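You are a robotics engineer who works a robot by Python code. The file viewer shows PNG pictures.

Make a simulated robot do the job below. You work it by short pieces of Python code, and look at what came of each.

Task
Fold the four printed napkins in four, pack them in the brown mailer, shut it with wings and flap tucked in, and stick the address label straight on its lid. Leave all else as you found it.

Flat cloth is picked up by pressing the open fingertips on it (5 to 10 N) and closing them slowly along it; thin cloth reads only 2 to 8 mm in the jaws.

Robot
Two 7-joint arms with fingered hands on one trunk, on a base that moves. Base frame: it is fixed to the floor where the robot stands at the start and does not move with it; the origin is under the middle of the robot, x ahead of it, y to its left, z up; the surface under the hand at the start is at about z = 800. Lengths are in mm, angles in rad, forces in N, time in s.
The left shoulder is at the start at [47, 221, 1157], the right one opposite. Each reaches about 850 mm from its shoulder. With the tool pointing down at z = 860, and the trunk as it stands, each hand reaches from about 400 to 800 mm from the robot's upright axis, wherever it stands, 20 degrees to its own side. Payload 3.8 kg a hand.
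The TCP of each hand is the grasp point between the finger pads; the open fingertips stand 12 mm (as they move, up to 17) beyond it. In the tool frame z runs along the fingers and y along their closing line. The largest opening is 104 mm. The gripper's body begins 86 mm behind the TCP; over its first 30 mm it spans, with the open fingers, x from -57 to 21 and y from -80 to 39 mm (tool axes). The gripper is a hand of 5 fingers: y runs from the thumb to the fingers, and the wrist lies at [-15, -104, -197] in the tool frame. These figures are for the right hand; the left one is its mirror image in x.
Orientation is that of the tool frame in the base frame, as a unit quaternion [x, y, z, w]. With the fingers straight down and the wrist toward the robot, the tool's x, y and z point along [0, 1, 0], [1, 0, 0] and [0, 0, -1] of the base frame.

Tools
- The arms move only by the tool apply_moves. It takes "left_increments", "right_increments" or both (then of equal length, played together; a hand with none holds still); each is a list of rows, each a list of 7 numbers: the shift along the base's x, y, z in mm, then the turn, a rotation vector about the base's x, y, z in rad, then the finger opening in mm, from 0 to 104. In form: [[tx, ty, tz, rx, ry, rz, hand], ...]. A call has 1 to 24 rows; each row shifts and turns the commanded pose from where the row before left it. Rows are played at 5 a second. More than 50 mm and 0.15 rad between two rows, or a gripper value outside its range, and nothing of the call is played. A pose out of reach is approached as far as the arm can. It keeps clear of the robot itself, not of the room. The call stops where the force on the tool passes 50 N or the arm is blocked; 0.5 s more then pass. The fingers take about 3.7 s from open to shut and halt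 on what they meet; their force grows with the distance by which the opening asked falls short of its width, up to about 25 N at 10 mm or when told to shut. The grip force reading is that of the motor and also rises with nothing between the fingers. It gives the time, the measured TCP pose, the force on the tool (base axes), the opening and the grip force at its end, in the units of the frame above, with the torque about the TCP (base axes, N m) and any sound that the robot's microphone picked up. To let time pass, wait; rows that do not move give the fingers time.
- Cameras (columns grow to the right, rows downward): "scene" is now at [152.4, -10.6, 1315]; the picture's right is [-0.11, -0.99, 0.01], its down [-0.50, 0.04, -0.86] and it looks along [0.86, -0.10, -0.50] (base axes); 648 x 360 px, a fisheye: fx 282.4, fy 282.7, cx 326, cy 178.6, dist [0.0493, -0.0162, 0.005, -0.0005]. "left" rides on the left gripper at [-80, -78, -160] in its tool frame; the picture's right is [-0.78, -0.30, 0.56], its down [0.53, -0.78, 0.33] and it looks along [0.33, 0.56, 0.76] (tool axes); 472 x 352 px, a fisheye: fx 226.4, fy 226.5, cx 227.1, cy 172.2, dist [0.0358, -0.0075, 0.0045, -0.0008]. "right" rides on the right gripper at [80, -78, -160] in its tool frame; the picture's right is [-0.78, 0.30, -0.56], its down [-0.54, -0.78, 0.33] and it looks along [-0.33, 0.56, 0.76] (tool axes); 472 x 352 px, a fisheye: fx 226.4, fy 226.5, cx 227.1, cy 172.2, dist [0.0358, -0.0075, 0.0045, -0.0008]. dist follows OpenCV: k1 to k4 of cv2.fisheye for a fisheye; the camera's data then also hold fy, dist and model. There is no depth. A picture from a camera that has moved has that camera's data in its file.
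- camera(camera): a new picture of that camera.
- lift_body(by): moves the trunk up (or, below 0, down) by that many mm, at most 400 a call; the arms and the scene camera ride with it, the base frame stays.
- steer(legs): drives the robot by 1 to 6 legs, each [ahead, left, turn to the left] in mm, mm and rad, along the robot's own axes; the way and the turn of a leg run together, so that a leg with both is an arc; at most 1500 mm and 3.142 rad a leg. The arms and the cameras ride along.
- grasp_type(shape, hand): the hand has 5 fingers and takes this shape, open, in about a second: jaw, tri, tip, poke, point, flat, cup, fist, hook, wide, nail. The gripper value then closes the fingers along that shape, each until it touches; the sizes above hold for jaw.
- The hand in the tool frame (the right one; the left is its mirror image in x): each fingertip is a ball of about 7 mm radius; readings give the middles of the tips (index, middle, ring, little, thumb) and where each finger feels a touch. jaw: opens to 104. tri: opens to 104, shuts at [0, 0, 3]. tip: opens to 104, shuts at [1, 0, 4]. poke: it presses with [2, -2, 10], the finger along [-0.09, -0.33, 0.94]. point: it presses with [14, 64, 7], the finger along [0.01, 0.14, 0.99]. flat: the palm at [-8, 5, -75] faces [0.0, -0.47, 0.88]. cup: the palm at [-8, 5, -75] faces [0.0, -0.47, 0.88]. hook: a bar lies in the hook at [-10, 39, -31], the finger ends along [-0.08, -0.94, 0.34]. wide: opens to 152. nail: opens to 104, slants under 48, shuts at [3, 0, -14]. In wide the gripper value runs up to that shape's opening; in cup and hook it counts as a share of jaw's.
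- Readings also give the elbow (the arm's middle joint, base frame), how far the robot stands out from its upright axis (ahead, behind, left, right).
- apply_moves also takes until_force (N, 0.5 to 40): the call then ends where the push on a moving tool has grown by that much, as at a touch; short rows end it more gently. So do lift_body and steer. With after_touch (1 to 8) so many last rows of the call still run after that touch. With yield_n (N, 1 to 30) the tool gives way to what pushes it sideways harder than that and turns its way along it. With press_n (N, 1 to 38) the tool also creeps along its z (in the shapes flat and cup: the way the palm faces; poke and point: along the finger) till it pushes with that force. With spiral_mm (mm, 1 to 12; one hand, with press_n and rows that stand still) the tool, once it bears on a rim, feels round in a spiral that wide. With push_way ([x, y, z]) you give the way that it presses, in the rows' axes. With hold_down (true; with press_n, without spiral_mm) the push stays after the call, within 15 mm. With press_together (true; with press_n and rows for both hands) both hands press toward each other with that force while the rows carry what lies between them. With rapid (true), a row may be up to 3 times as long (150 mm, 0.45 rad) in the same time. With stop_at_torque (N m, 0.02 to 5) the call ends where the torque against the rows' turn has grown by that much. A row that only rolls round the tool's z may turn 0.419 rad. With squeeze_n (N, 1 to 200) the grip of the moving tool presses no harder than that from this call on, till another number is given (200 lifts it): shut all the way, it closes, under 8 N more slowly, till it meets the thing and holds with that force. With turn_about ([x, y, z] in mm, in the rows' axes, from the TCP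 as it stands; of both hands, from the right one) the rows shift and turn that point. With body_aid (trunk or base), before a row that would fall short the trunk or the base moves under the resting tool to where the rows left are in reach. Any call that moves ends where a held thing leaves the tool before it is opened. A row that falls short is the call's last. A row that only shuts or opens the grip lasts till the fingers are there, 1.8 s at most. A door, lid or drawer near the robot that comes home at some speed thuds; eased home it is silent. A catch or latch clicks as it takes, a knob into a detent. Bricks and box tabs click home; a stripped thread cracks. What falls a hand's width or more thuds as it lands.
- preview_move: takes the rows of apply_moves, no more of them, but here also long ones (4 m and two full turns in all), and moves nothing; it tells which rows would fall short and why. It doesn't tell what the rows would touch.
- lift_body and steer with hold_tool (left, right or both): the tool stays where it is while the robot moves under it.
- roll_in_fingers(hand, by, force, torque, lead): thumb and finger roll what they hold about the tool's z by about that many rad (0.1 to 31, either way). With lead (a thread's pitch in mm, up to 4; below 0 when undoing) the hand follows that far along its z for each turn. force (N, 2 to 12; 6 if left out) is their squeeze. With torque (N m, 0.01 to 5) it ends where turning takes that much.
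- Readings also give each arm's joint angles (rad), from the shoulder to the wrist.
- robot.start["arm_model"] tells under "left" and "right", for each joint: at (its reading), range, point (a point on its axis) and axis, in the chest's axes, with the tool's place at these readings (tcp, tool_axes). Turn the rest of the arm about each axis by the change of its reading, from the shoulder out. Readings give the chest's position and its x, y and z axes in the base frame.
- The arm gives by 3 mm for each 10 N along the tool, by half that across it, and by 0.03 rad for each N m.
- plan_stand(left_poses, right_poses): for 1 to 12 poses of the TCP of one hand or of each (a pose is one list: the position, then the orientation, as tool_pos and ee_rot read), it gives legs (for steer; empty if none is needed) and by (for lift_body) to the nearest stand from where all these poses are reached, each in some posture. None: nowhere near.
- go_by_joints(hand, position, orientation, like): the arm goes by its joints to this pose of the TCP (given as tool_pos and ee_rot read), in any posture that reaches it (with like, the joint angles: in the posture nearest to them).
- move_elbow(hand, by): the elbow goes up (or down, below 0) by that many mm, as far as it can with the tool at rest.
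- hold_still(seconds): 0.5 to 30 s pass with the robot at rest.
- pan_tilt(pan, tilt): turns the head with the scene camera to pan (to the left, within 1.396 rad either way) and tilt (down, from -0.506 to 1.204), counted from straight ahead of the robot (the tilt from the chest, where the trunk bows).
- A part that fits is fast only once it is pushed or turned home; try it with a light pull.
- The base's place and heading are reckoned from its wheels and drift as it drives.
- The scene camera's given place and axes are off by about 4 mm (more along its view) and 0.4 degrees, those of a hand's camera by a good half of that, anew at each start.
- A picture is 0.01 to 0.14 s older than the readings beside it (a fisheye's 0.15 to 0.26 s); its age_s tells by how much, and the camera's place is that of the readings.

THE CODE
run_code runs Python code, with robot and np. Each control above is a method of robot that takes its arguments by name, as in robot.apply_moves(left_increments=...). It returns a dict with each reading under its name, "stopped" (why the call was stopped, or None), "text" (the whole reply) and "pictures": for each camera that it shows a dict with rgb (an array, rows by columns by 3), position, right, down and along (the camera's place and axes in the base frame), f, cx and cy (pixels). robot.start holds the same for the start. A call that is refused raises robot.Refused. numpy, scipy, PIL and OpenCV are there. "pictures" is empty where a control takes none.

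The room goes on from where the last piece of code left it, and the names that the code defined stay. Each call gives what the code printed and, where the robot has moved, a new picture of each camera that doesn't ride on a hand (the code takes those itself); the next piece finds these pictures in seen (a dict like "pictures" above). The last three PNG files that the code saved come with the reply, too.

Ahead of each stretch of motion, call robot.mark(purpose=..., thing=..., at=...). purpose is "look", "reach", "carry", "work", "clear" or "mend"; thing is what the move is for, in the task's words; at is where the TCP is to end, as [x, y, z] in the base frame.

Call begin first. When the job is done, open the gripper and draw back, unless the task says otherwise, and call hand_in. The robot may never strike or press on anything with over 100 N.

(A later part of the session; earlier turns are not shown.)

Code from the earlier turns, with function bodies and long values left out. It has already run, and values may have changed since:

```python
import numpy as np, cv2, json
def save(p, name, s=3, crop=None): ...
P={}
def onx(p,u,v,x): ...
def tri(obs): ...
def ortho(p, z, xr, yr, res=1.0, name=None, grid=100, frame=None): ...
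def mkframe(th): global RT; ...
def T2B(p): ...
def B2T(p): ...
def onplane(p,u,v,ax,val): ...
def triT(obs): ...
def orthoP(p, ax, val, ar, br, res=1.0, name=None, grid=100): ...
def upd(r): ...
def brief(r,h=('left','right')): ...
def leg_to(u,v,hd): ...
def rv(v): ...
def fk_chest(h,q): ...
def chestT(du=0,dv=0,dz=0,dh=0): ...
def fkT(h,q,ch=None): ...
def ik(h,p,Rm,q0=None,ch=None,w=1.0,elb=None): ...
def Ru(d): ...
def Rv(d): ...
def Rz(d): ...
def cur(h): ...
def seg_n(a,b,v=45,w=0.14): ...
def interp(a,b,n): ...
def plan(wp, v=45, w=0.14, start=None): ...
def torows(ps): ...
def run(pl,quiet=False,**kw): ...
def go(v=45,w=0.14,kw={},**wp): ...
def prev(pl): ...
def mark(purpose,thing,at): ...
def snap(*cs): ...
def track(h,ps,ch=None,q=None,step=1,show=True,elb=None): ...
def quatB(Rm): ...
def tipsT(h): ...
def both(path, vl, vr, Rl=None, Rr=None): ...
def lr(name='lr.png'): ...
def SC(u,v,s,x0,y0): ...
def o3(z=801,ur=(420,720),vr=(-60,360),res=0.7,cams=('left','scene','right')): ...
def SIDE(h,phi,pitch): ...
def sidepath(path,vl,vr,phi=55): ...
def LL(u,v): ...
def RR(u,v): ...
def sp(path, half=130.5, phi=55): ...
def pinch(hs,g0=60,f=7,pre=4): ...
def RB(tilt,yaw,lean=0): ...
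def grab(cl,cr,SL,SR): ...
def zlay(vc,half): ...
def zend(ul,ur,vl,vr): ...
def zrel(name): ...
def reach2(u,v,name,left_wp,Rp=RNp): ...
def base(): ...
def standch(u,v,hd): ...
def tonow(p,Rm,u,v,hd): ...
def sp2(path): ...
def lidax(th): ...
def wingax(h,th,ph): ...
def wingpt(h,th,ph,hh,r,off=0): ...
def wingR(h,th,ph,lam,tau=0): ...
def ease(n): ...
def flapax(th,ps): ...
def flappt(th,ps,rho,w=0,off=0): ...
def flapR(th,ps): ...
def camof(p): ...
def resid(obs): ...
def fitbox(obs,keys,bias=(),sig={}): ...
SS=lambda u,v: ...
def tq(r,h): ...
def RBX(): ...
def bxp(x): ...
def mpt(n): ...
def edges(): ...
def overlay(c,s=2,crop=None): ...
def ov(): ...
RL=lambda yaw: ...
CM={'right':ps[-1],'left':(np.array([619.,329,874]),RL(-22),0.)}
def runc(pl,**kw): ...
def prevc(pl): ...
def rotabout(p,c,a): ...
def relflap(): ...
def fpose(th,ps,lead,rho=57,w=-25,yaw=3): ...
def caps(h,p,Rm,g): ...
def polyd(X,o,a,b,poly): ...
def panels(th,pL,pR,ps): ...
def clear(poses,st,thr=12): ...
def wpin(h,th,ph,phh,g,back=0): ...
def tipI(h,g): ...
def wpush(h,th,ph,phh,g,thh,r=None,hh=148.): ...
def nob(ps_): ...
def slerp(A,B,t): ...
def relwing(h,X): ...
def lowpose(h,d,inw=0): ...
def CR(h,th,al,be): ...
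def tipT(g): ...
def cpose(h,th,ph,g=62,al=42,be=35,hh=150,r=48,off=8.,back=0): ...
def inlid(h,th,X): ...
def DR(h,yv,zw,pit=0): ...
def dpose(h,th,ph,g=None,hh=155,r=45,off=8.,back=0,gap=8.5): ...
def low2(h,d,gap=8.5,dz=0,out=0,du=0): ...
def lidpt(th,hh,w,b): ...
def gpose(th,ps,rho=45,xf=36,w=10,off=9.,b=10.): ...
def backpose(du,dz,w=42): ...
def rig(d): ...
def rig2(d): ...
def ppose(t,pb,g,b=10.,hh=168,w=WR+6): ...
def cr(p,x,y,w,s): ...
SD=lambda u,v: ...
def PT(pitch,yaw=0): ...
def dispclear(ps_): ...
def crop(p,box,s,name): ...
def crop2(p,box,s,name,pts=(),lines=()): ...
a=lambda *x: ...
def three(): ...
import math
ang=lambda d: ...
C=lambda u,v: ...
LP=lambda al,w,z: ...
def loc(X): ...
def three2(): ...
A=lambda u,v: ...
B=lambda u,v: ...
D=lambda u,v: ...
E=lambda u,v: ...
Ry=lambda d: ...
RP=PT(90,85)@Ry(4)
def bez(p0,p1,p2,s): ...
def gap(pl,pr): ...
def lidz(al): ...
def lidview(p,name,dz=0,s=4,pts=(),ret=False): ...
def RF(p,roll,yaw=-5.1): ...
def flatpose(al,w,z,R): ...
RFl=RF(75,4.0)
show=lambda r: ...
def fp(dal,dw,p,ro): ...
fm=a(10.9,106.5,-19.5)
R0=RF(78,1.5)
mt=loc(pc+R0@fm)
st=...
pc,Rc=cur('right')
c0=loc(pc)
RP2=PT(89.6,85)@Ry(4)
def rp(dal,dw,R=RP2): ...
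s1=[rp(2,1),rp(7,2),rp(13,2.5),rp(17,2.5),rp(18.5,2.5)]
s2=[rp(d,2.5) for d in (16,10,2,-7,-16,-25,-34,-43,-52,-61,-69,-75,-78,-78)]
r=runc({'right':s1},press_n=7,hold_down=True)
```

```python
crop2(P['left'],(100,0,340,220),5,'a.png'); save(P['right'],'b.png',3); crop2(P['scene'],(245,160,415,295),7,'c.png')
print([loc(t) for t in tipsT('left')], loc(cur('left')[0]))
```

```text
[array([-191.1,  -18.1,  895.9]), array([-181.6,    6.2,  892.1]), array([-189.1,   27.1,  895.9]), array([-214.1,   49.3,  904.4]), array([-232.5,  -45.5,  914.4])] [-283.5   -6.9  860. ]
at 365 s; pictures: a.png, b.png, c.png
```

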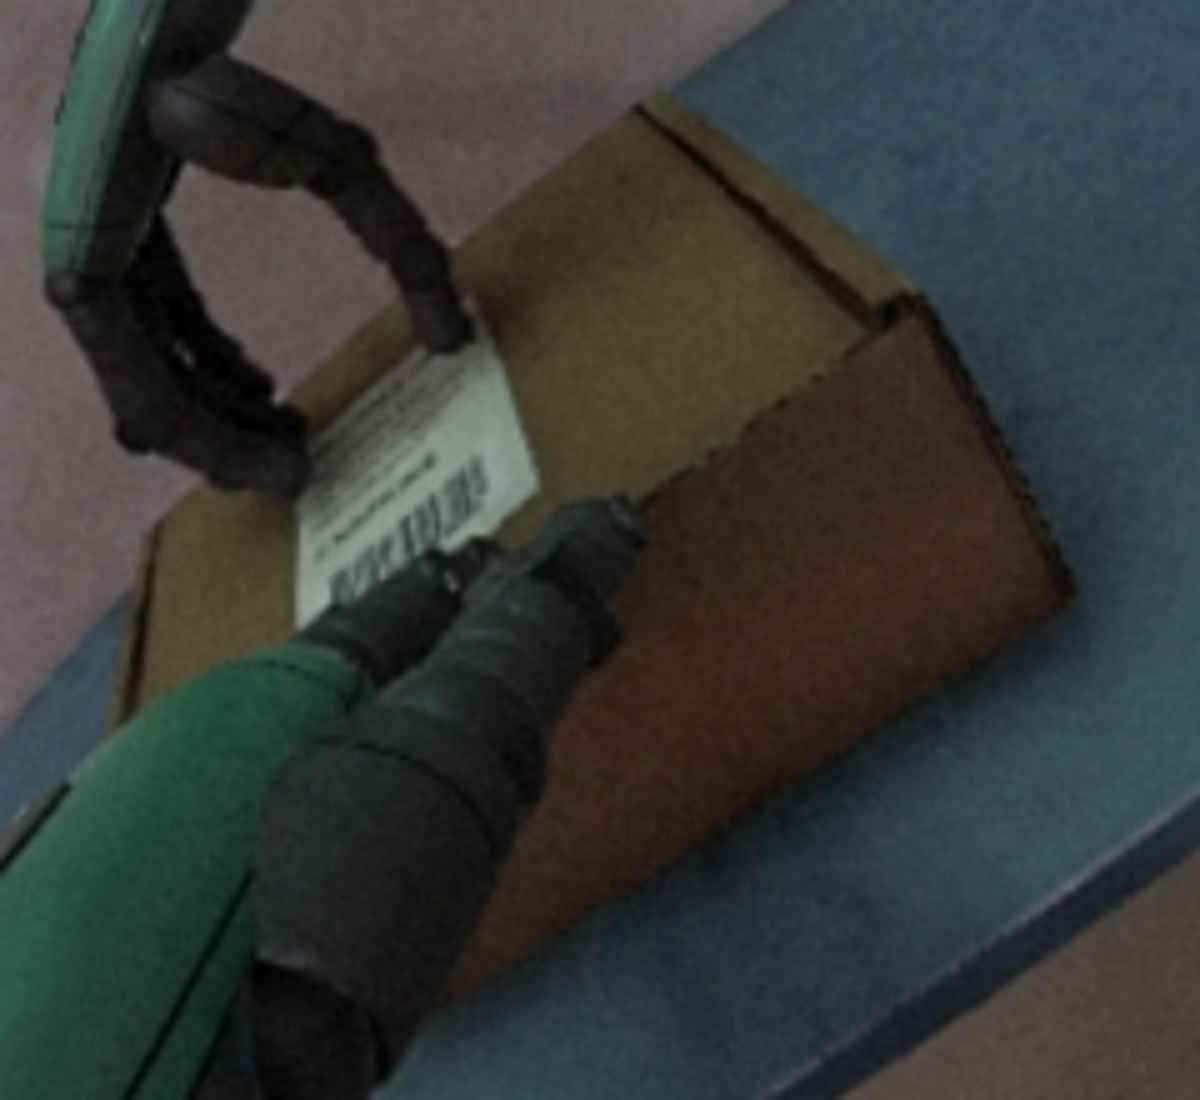

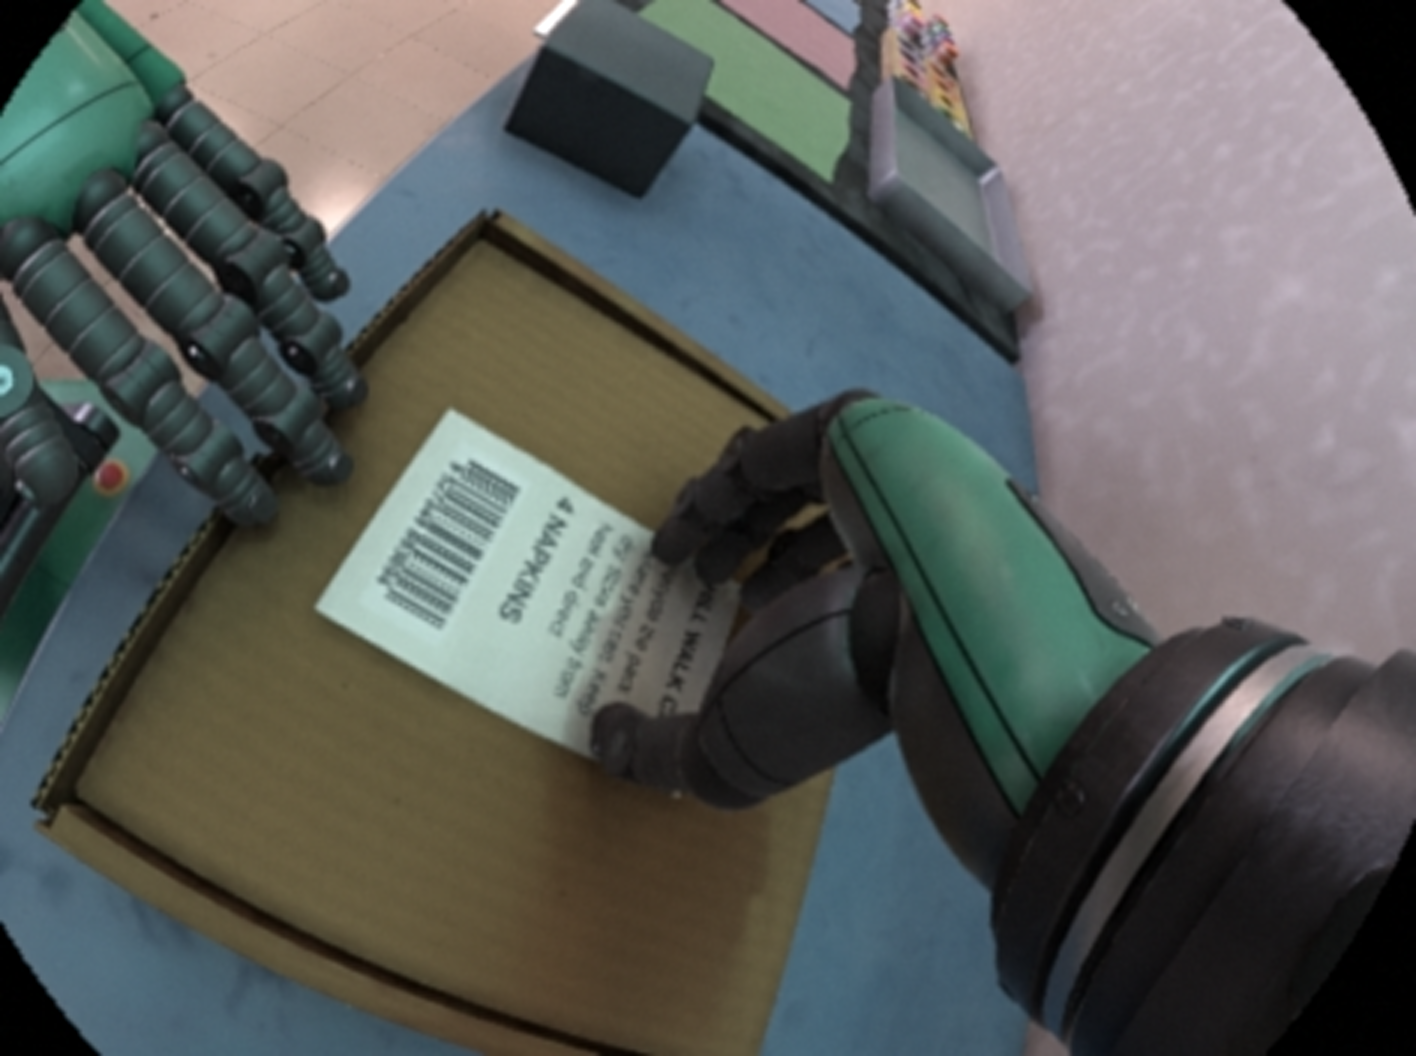

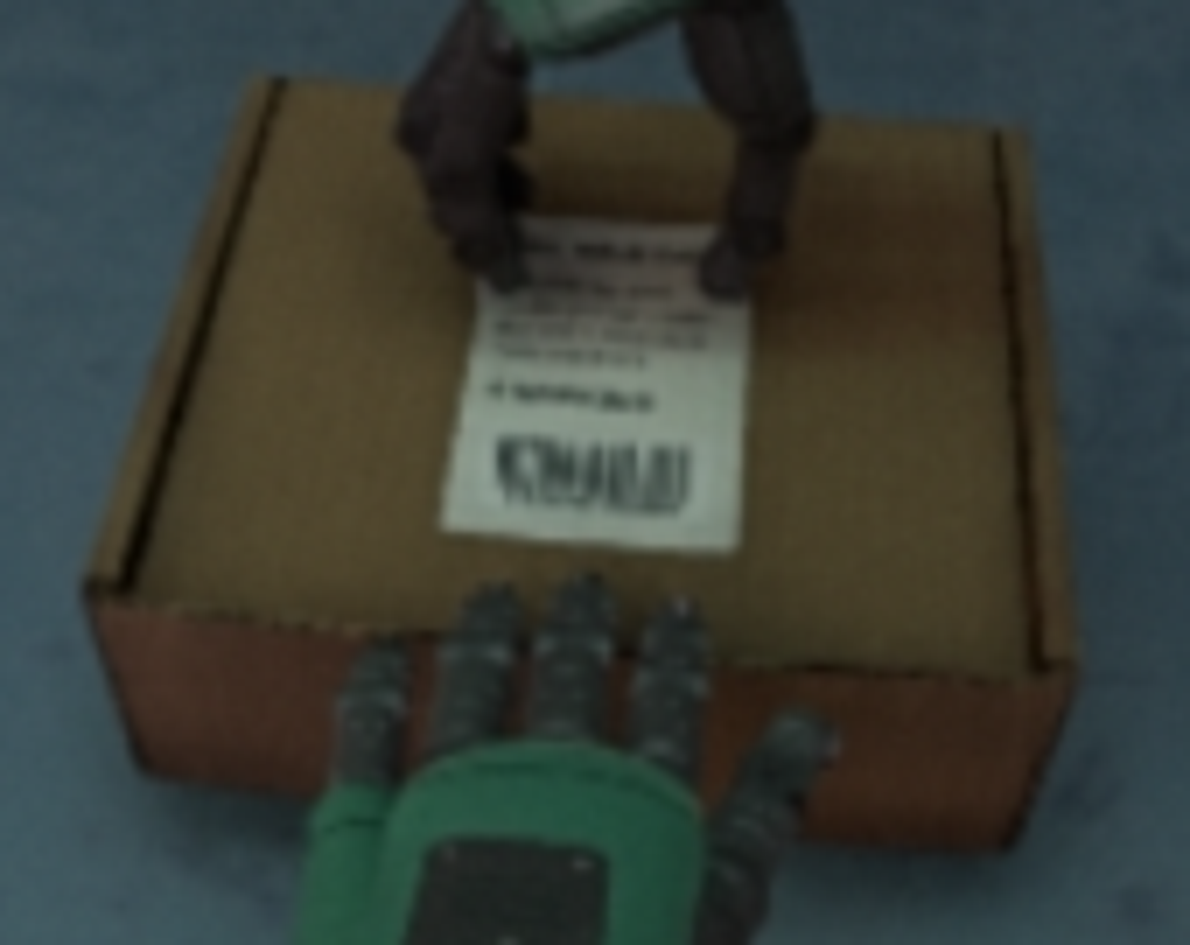

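```python
pc,Rc=cur('right'); CM['right']=(pc.copy(),RP2,46); c0=loc(pc); print(c0)
s2=[rp(d,w) for d,w in ((-3,-.5),(-9,-1),(-17,-1.5),(-26,-2),(-35,-2),(-44,-2),(-53,-2),(-62,-2),(-71,-2),(-79,-2),(-86,-2),(-91,-2),(-93,-2),(-93,-2))]
r=runc({'right':s2},press_n=7,hold_down=True)
show(r); print([l for l in r['text'].split('\n') if 'torque' in l])
print([loc(t) for t in tipsT('right')]); print([loc(t) for t in tipsT('left')])
snap(); lidview(P['right'],'a.png',pts=tipsT('right')); crop2(P['left'],(100,0,340,220),5,'b.png'); crop2(P['scene'],(245,160,415,295),7,'c.png')
```

```text
[-67.3   7.1 905.1]
t=367.7 stopped=None
 right T[495.6 190.7 901.6] F[1.1 0.5 4.7] w=46.0 gf=0.0 elbowT[ 337.3 -185.  1169.9]
['left_force: [2.4, 1.5, 8.5]', 'left_still pressing with: 9', 'left_gripper_force: 0.1', 'left_fingertips: [[-11.9, 95.3, -25.1], [11.0, 105.5, -19.0], [33.0, 98.2, -24.3], [54.8, 74.6, -37.1], [-40.1, 56.9, -46.9]]', 'left_touch: [[-12.3, 90.2, -21.9], [10.7, 105.0, -13.9], [33.7, 91.9, -23.7], -, -]', 'right_force: [1.2, 0.1, 4.7]', 'right_still pressing with: 7', 'right_gripper_force: 0.0', 'right_fingertips: [[6.0, 30.3, 3.7], [-11.1, 31.1, 3.4], [-28.2, 31.0, -0.4], [-41.7, 33.2, -12.6], [-0.2, -32.0, 3.4]]', 'right_touch: [-, [-14.4, 29.5, 11.9], -, -, [-6.2, -32.4, 10.5]]']
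['left_wrist_torque: [-0.34, -0.82, 0.21]', 'right_wrist_torque: [0.04, -0.17, -0.05]']
[array([-164.2,   34.3,  898.5]), array([-147.1,   35.2,  897.7]), array([-129.8,   35. ,  900.4]), array([-115.6,   37.2,  911.7]), array([-158.,  -28.,  898.])]
[array([-191.4,  -17.1,  896.8]), array([-180.7,    5.8,  891.2]), array([-188.8,   27.8,  895. ]), array([-213.9,   49.7,  904.4]), array([-231.9,  -45.1,  914.7])]
at 368 s; pictures: scene, a.png, b.png, c.png
```

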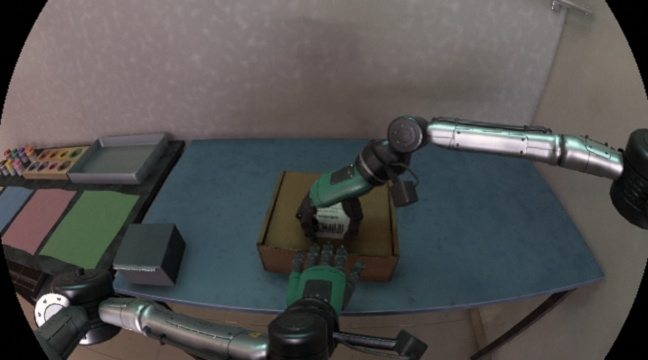

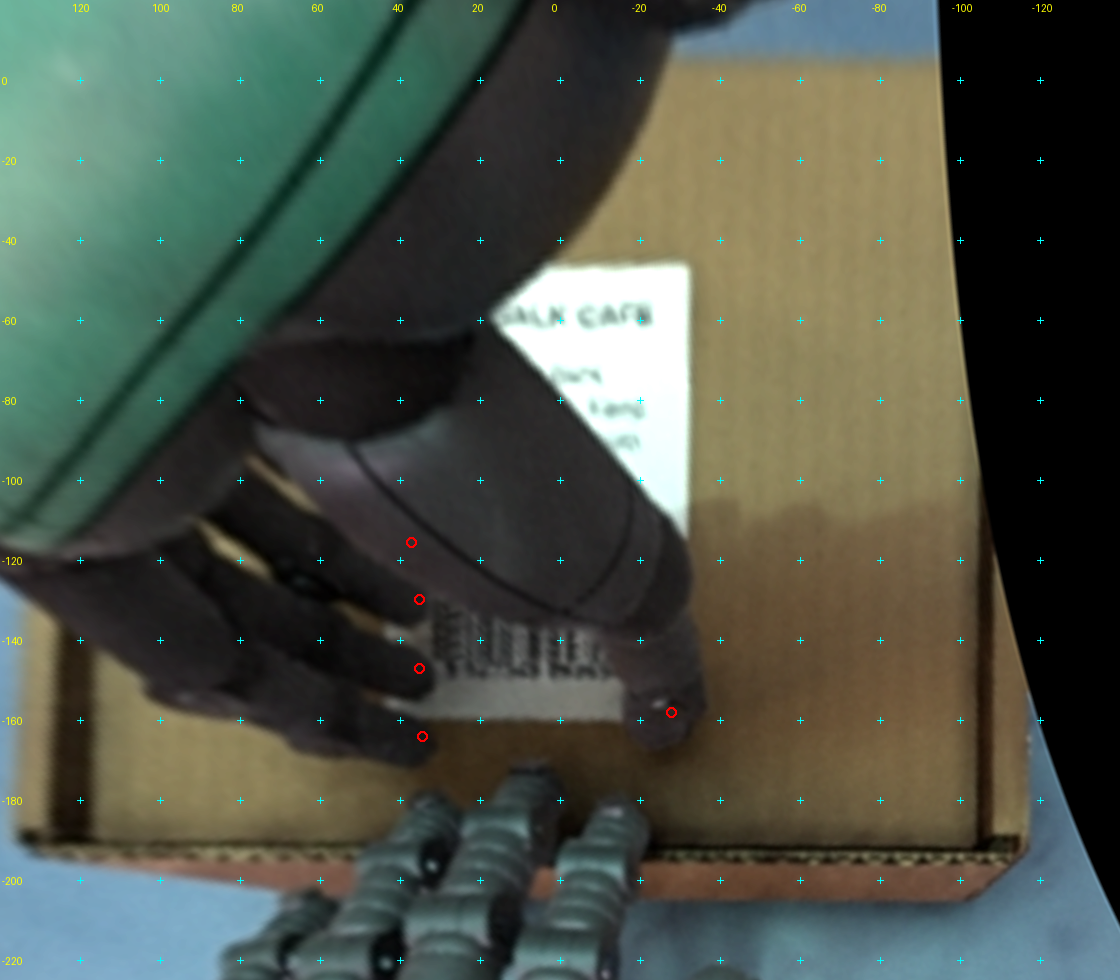

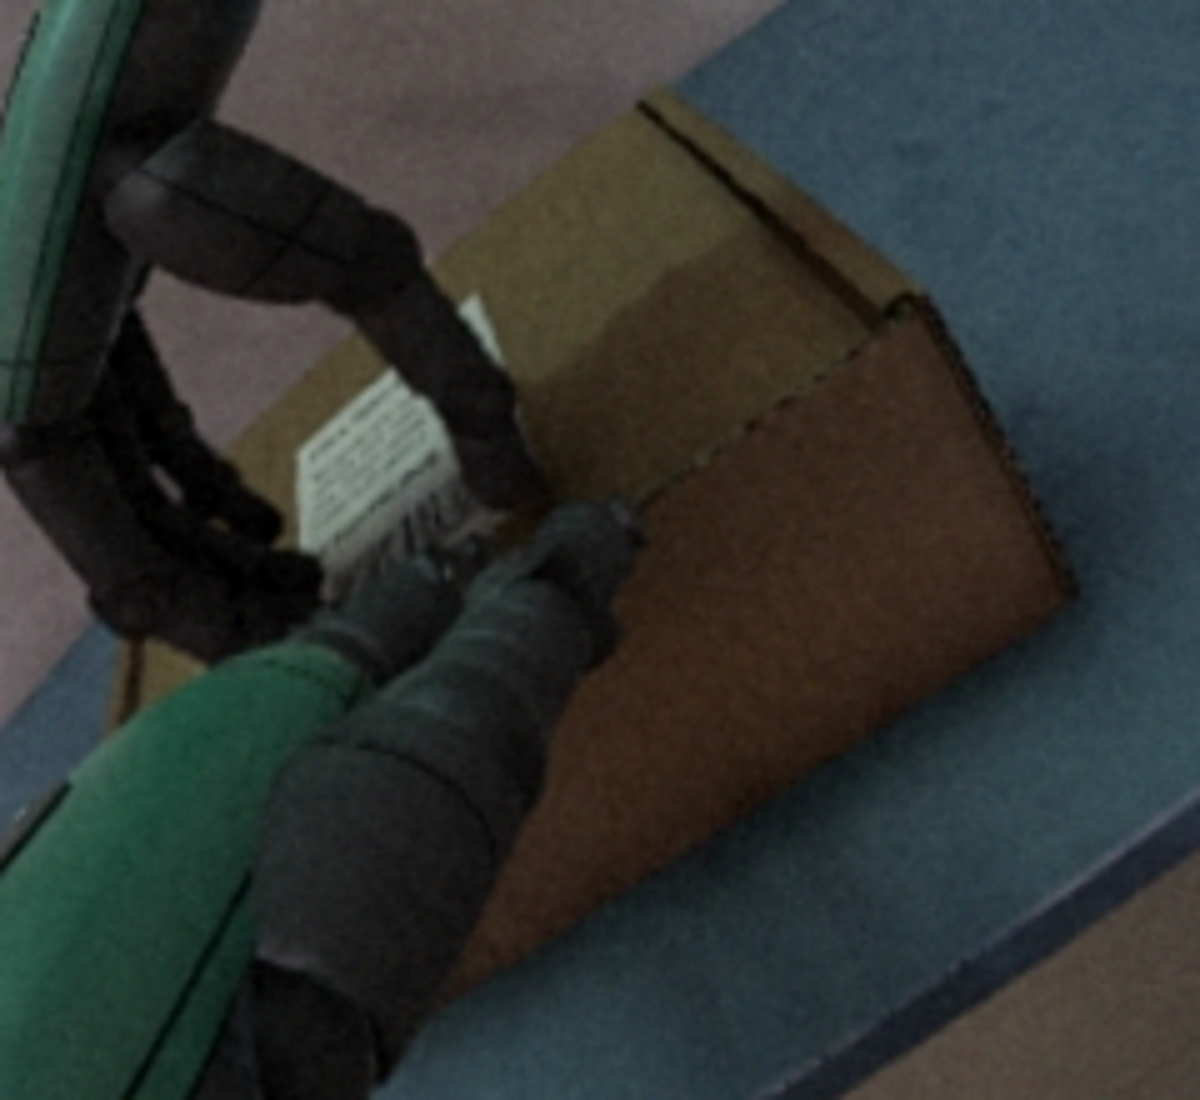

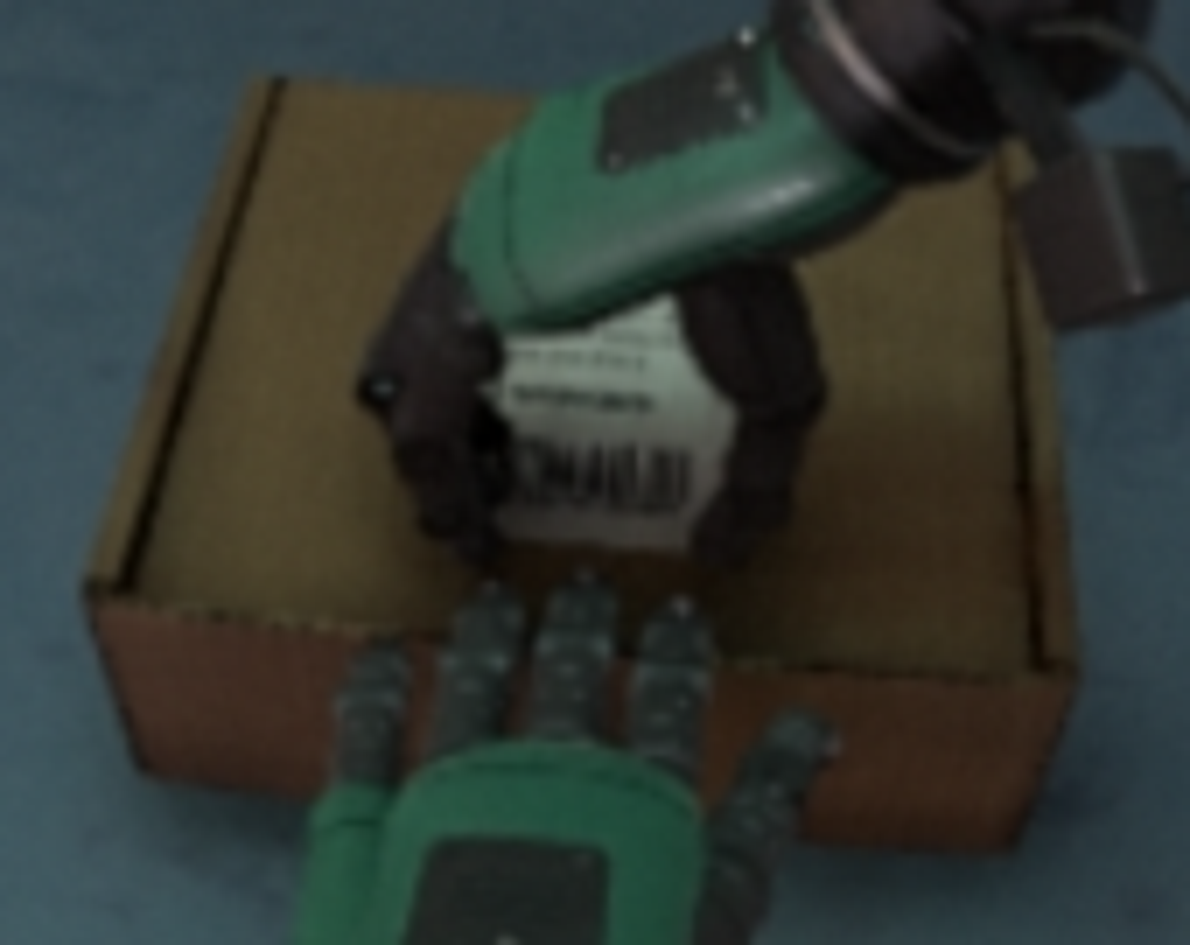

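```python
pc,Rc=cur('left'); R0=RF(85,1.5); CM['left']=(pc.copy(),R0,104)
l0=loc(pc)
lf=[(LP(l0[0]+d,l0[1],l0[2]+z),R0,104) for d,z in ((1.5,0),(3.5,0.5),(4.5,3),(4,9),(1,17),(-4,24))]
mark('clear','brown mailer',tuple(lf[-1][0]))
r=runc({'left':lf})
show(r)
snap(); lidview(P['right'],'a.png'); crop2(P['left'],(100,0,380,300),4,'b.png'); crop2(P['scene'],(245,160,415,295),7,'c.png')
```

```text
t=369.3 stopped=None
 left T[363.6 190.9 879.6] F[-0.4  0.2 -0.3] w=0.0 gf=0.0 elbowT[290.2 532.8 971. ]
['left_force: [-0.3, 0.3, -0.3]', 'left_gripper_force: 0.0', 'left_fingertips: [[-12.4, 96.2, -24.0], [10.3, 105.7, -18.8], [33.0, 97.4, -23.8], [54.8, 74.6, -37.1], [-40.1, 56.9, -46.9]]', 'right_force: [0.0, 1.2, 7.6]', 'right_still pressing with: 7', 'right_gripper_force: 0.1', 'right_fingertips: [[6.0, 30.3, 3.7], [-11.5, 30.2, 3.7], [-28.2, 31.0, -0.4], [-41.7, 33.2, -12.6], [-0.2, -32.0, 3.4]]', 'right_touch: [-, [-14.9, 29.1, 12.1], -, -, [-5.0, -34.3, 11.4]]']
at 369 s; pictures: scene, a.png, b.png, c.png
```

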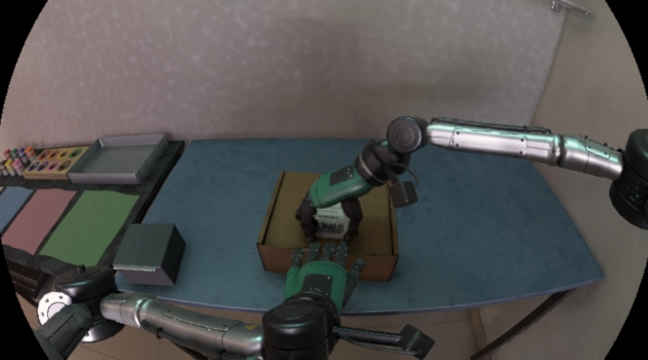

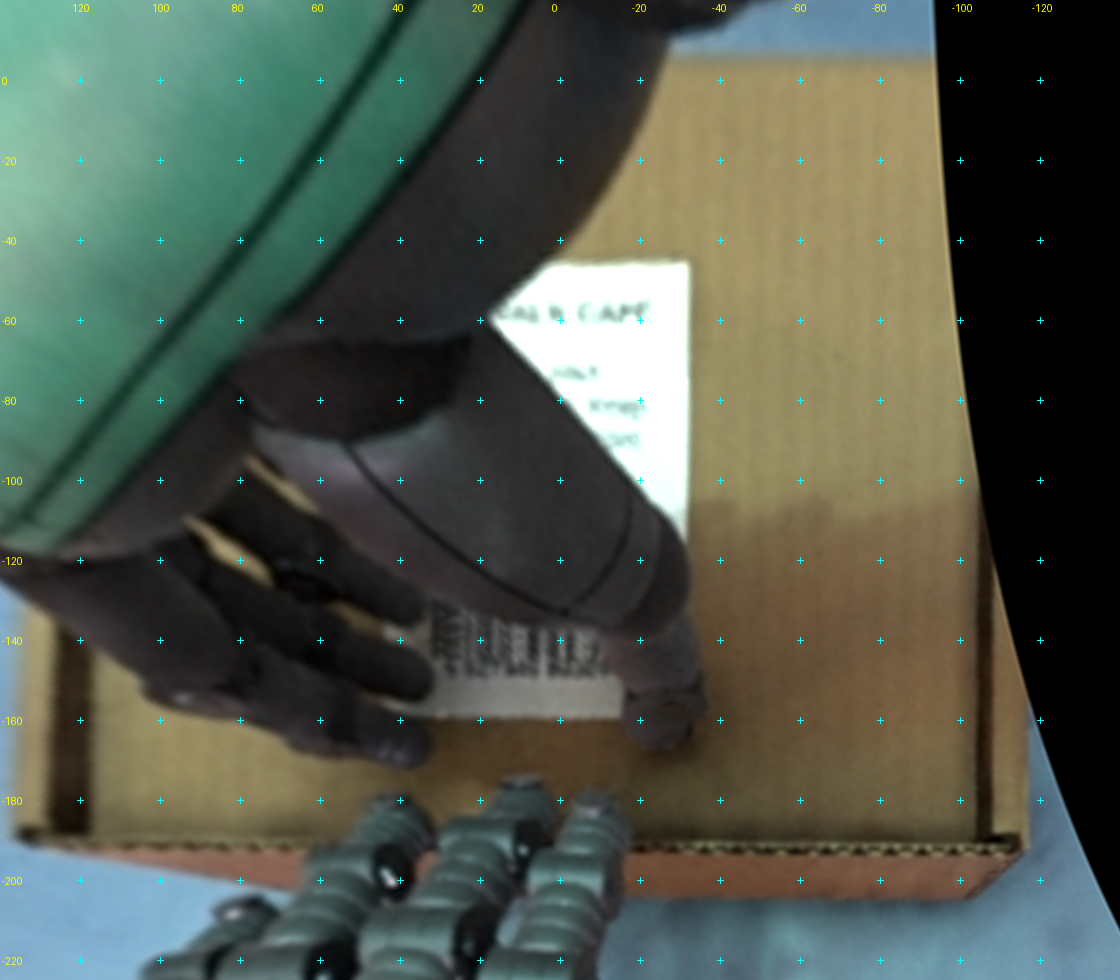

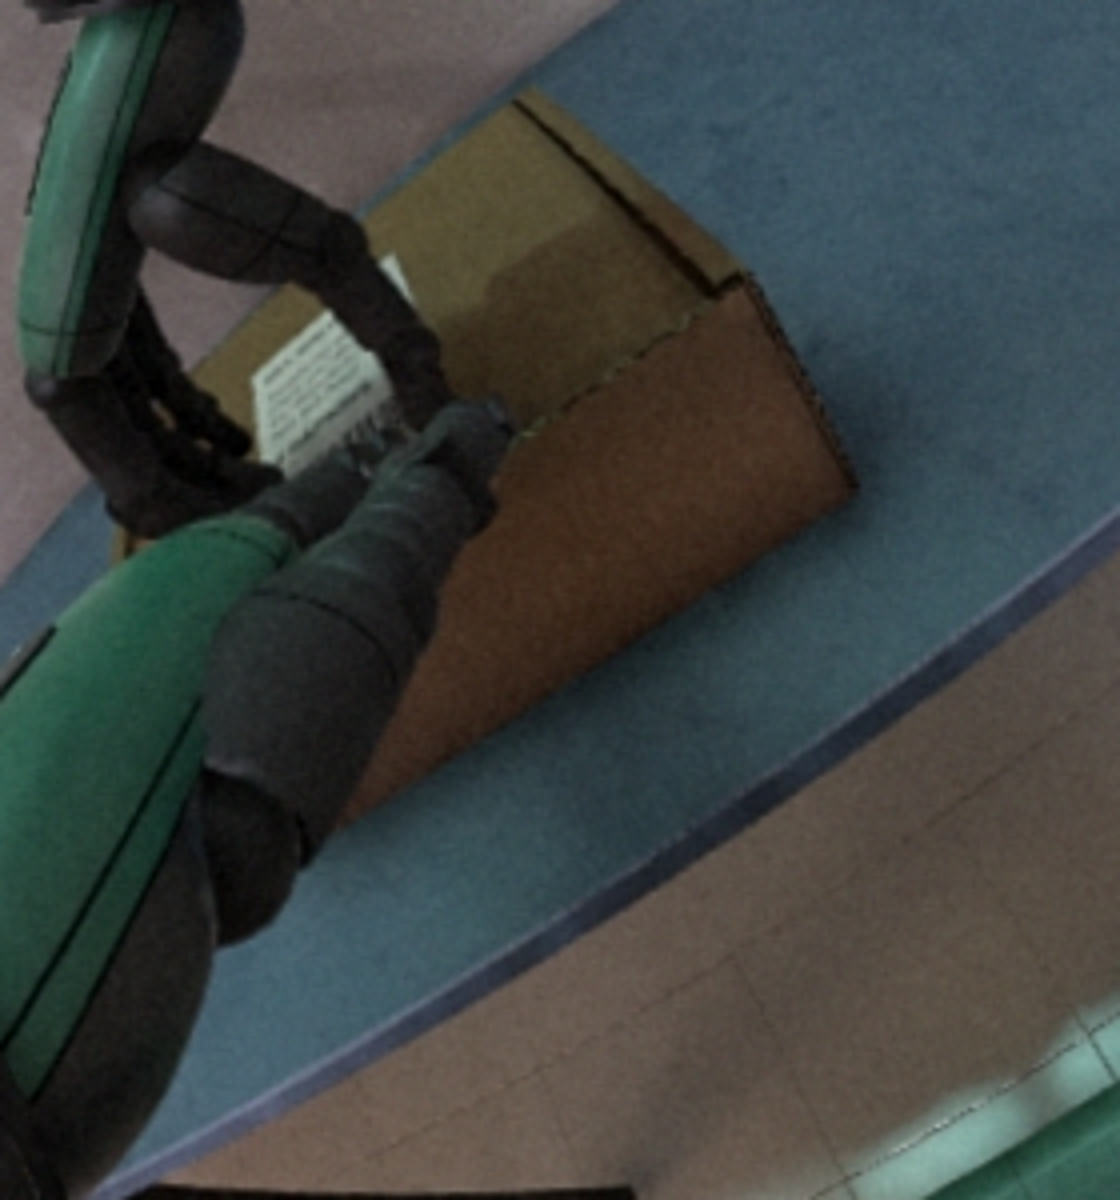

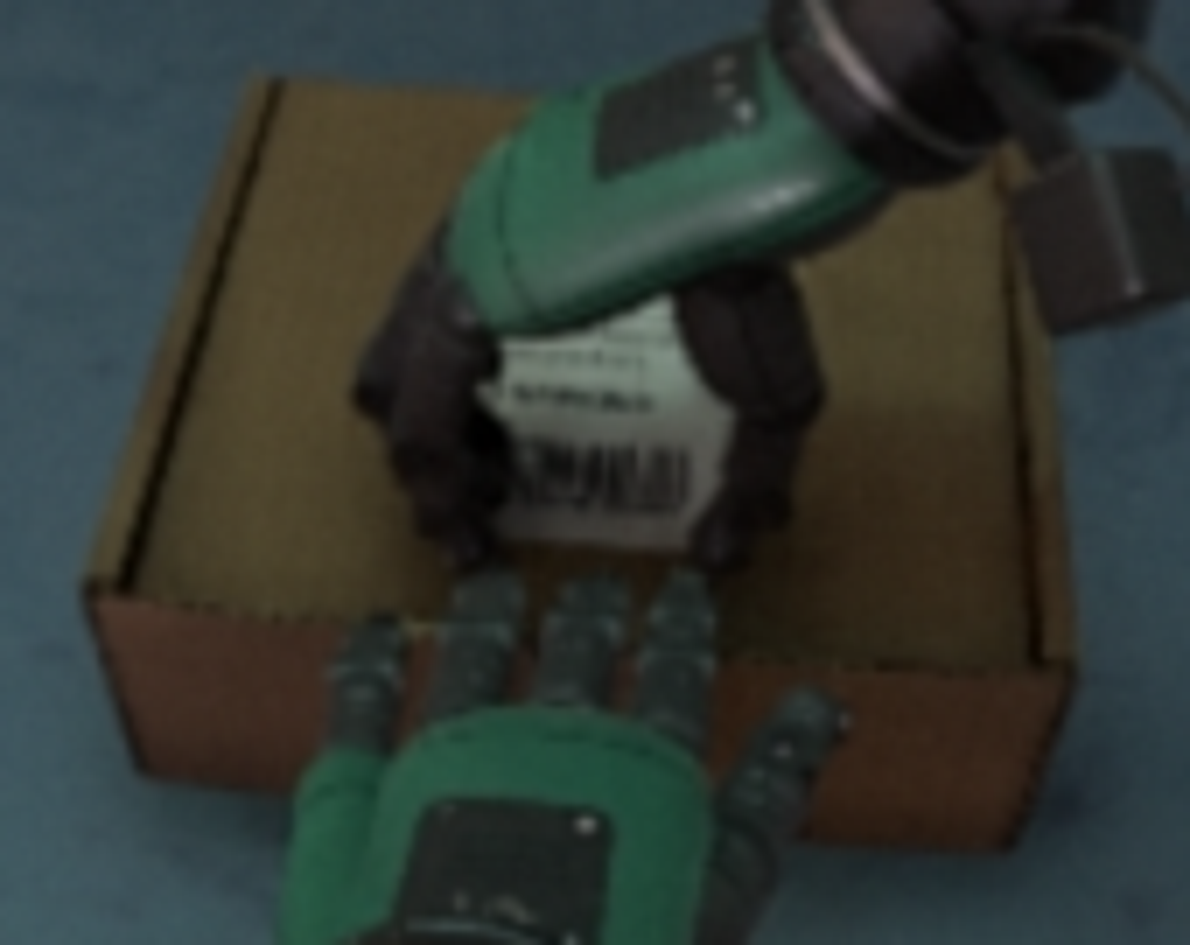

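```python
pcR,_=cur('right'); CM['right']=(pcR.copy(),RP2,46)
pL,RL,_=CM['left']
ss=[0.02,0.06,0.13,0.22,0.33,0.45,0.57,0.69,0.79,0.88,0.95,0.99,1.0]
RLe=PT(74,-12); RRe=PT(88,45)
ll=[(bez(pL,a(375,300,945),a(545,420,945),s),slerp(RL,RLe,s),104) for s in ss]
rr=[(bez(pcR,a(497,186,1010),a(520,-60,1000),s),slerp(RP2,RRe,max(0,s*1.06-0.06)),46+(95-46)*max(0,min(1,s*1.1-0.1))) for s in ss]
plE={'left':ll,'right':rr}
prevc(plE)
N=[np.array([[-12,96,-24],[10,106,-19],[33,97,-24],[55,75,-37],[-40,57,-47],[-80,-78,-160],[15,-104,-197],[0,0,-95]])]
for l_,r_ in zip(ll,rr):
    X=l_[0]+N[0]@l_[1].T; N2,X2,R2=caps('right',*r_)
    d=np.linalg.norm(X[:,None]-X2[None],axis=2)-R2[None]-np.array([8,8,8,8,10,24,56,45])[:,None]
    print(np.round(l_[0]),np.round(r_[0]),'gap',round(d.min()),'lowest tip',round(X[:5,2].min()),'wrist-shoulder',round(np.linalg.norm(X[6]-a(88,421,1157))))
```

```text
13 rows: left hand would fall short: row 3, 4, 5, 6, 7, 8 (row 3: joint 4 at its end (1 is at the shoulder); short by 15.0 mm and 0.017 rad; another posture of the arm reaches the last pose; with body_aid the robot looks for a place from which the rows are in reach)
left fingertips at the last pose, as now bent (base frame): [[722.0, 137.0, 990.0], [744.0, 149.0, 988.0], [748.0, 174.0, 990.0], [739.0, 206.0, 997.0], [670.0, 138.0, 1002.0]]
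right fingertips at the last pose, as now bent (base frame): [[487.0, -228.0, 993.0], [494.0, -244.0, 993.0], [501.0, -259.0, 997.0], [508.0, -271.0, 1009.0], [433.0, -258.0, 992.0]]
[366. 196. 887.] [496. 191. 906.] gap 16 lowest tip 915 wrist-shoulder 265
[368. 204. 891.] [496. 190. 914.] gap 13 lowest tip 921 wrist-shoulder 257
[371. 220. 899.] [496. 186. 927.] gap 5 lowest tip 930 wrist-shoulder 244
[378. 240. 908.] [497. 177. 943.] gap 15 lowest tip 940 wrist-shoulder 231
[389. 264. 918.] [499. 162. 960.] gap 33 lowest tip 952 wrist-shoulder 219
[407. 291. 927.] [501. 138. 975.] gap 72 lowest tip 964 wrist-shoulder 215
[429. 319. 934.] [504. 107. 987.] gap 112 lowest tip 973 wrist-shoulder 220
[455. 347. 939.] [508.  69. 995.] gap 168 lowest tip 981 wrist-shoulder 235
[481. 370. 942.] [511.  33. 999.] gap 224 lowest tip 986 wrist-shoulder 255
[507. 391. 944.] [ 515.   -4. 1001.] gap 281 lowest tip 989 wrist-shoulder 279
[528. 408. 945.] [ 518.  -36. 1001.] gap 330 lowest tip 991 wrist-shoulder 300
[542. 418. 945.] [ 520.  -55. 1000.] gap 359 lowest tip 992 wrist-shoulder 313
[545. 420. 945.] [ 520.  -60. 1000.] gap 367 lowest tip 992 wrist-shoulder 317
at 369 s; pictures: scene
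```

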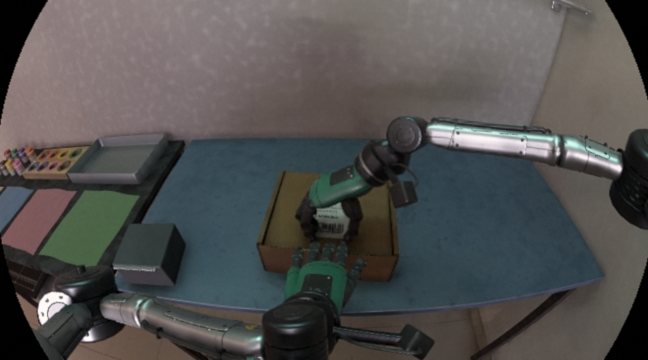

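```python
wr=a(15,-104,-197); w0=pL+RL@wr; print(w0)
sl=[0.0,0.0,0.01,0.04,0.10,0.20,0.33,0.48,0.63,0.77,0.89,0.97,1.0]
RLe=PT(60,22)
ll=[]
for s in sl:
    R=slerp(RL,RLe,s); w=w0+(a(345,345,1040)-w0)*s+a(14,-8,0)*math.sin(math.pi*s); ll.append((w-R@wr,R,104))
rr=[(bez(pcR,a(515,186,1005),a(520,-60,1000),s),slerp(RP2,RRe,max(0,s*1.12-0.12)),46+(95-46)*max(0,min(1,s*1.1-0.1))) for s in ss]
plE={'left':ll,'right':rr}
prevc(plE)
for l_,r_ in zip(ll,rr):
    X=l_[0]+N[0]@l_[1].T; N2,X2,R2=caps('right',*r_)
    d=np.linalg.norm(X[:,None]-X2[None],axis=2)-R2[None]-np.array([8,8,8,8,10,24,56,45])[:,None]
    print(np.round(l_[0]),np.round(r_[0]),'gap',round(d.min()),'mid tip',np.round(X[1]),'wrist-shoulder',round(np.linalg.norm(X[6]-a(88,421,1157))))
```

```text
[ 247.4  221.8 1071.1]
13 rows: every row is in reach
left fingertips at the last pose, as now bent (base frame): [[704.0, 173.0, 986.0], [715.0, 195.0, 986.0], [704.0, 218.0, 986.0], [678.0, 240.0, 986.0], [659.0, 144.0, 986.0]]
right fingertips at the last pose, as now bent (base frame): [[487.0, -228.0, 993.0], [494.0, -244.0, 993.0], [501.0, -259.0, 997.0], [508.0, -271.0, 1009.0], [433.0, -258.0, 992.0]]
[366. 191. 884.] [497. 191. 905.] gap 17 mid tip [470. 193. 912.] wrist-shoulder 269
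[366. 191. 884.] [498. 190. 913.] gap 17 mid tip [470. 193. 912.] wrist-shoulder 269
[368. 193. 885.] [501. 186. 926.] gap 18 mid tip [473. 195. 913.] wrist-shoulder 269
[375. 198. 885.] [504. 177. 942.] gap 20 mid tip [479. 201. 915.] wrist-shoulder 270
[389. 209. 886.] [507. 162. 958.] gap 28 mid tip [492. 215. 919.] wrist-shoulder 272
[412. 227. 889.] [510. 138. 973.] gap 43 mid tip [513. 237. 926.] wrist-shoulder 275
[438. 251. 893.] [513. 107. 984.] gap 65 mid tip [536. 267. 935.] wrist-shoulder 279
[465. 281. 898.] [516.  69. 993.] gap 122 mid tip [559. 304. 947.] wrist-shoulder 284
[488. 314. 904.] [517.  33. 997.] gap 177 mid tip [576. 342. 959.] wrist-shoulder 287
[505. 346. 910.] [ 519.   -4. 1000.] gap 211 mid tip [588. 379. 971.] wrist-shoulder 289
[516. 375. 916.] [ 519.  -36. 1000.] gap 249 mid tip [594. 412. 981.] wrist-shoulder 291
[523. 394. 920.] [ 520.  -55. 1000.] gap 276 mid tip [597. 434. 988.] wrist-shoulder 292
[525. 402. 921.] [ 520.  -60. 1000.] gap 285 mid tip [598. 442. 991.] wrist-shoulder 292
at 369 s; pictures: scene
```

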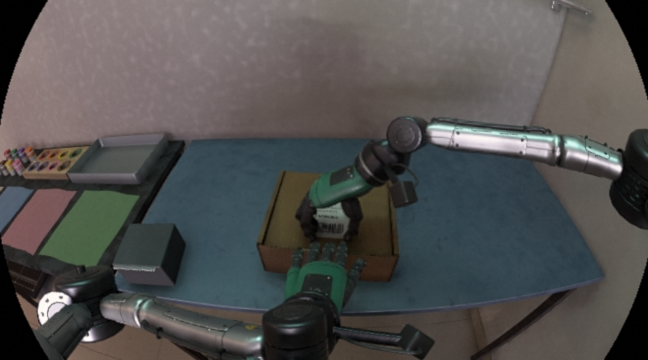

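```python
mark('clear','brown mailer',(520,-60,1000))
r=runc(plE)
show(r)
snap(); save(P['scene'],'a.png',3); save(P['right'],'b.png',3); lidview(P['scene'],'c.png')
```

```text
t=373.1 stopped=None
 left T[522.1 401.5 917.2] F[-0.3 -0.3 -0.4] w=0.0 gf=0.0 elbowT[ 228.   653.5 1043.9]
 right T[519.4 -61.8 996.1] F[-0.1  0.4 -0.1] w=96.2 gf=0.0 elbowT[ 163.8 -307.4 1173.9]
['left_force: [-0.4, -0.2, -0.4]', 'left_gripper_force: 0.0', 'left_fingertips: [[-11.1, 94.2, -21.1], [10.3, 105.7, -18.8], [33.0, 97.4, -23.8], [54.8, 74.6, -37.1], [-40.7, 56.9, -47.0]]', 'right_force: [0.0, 0.4, -0.1]', 'right_gripper_force: 0.0', 'right_fingertips: [[6.9, 53.7, 4.0], [-10.6, 53.5, 3.7], [-26.5, 53.8, 1.6], [-41.7, 51.0, -16.3], [-0.2, -54.5, 3.0]]']
at 373 s; pictures: scene, a.png, b.png, c.png
```

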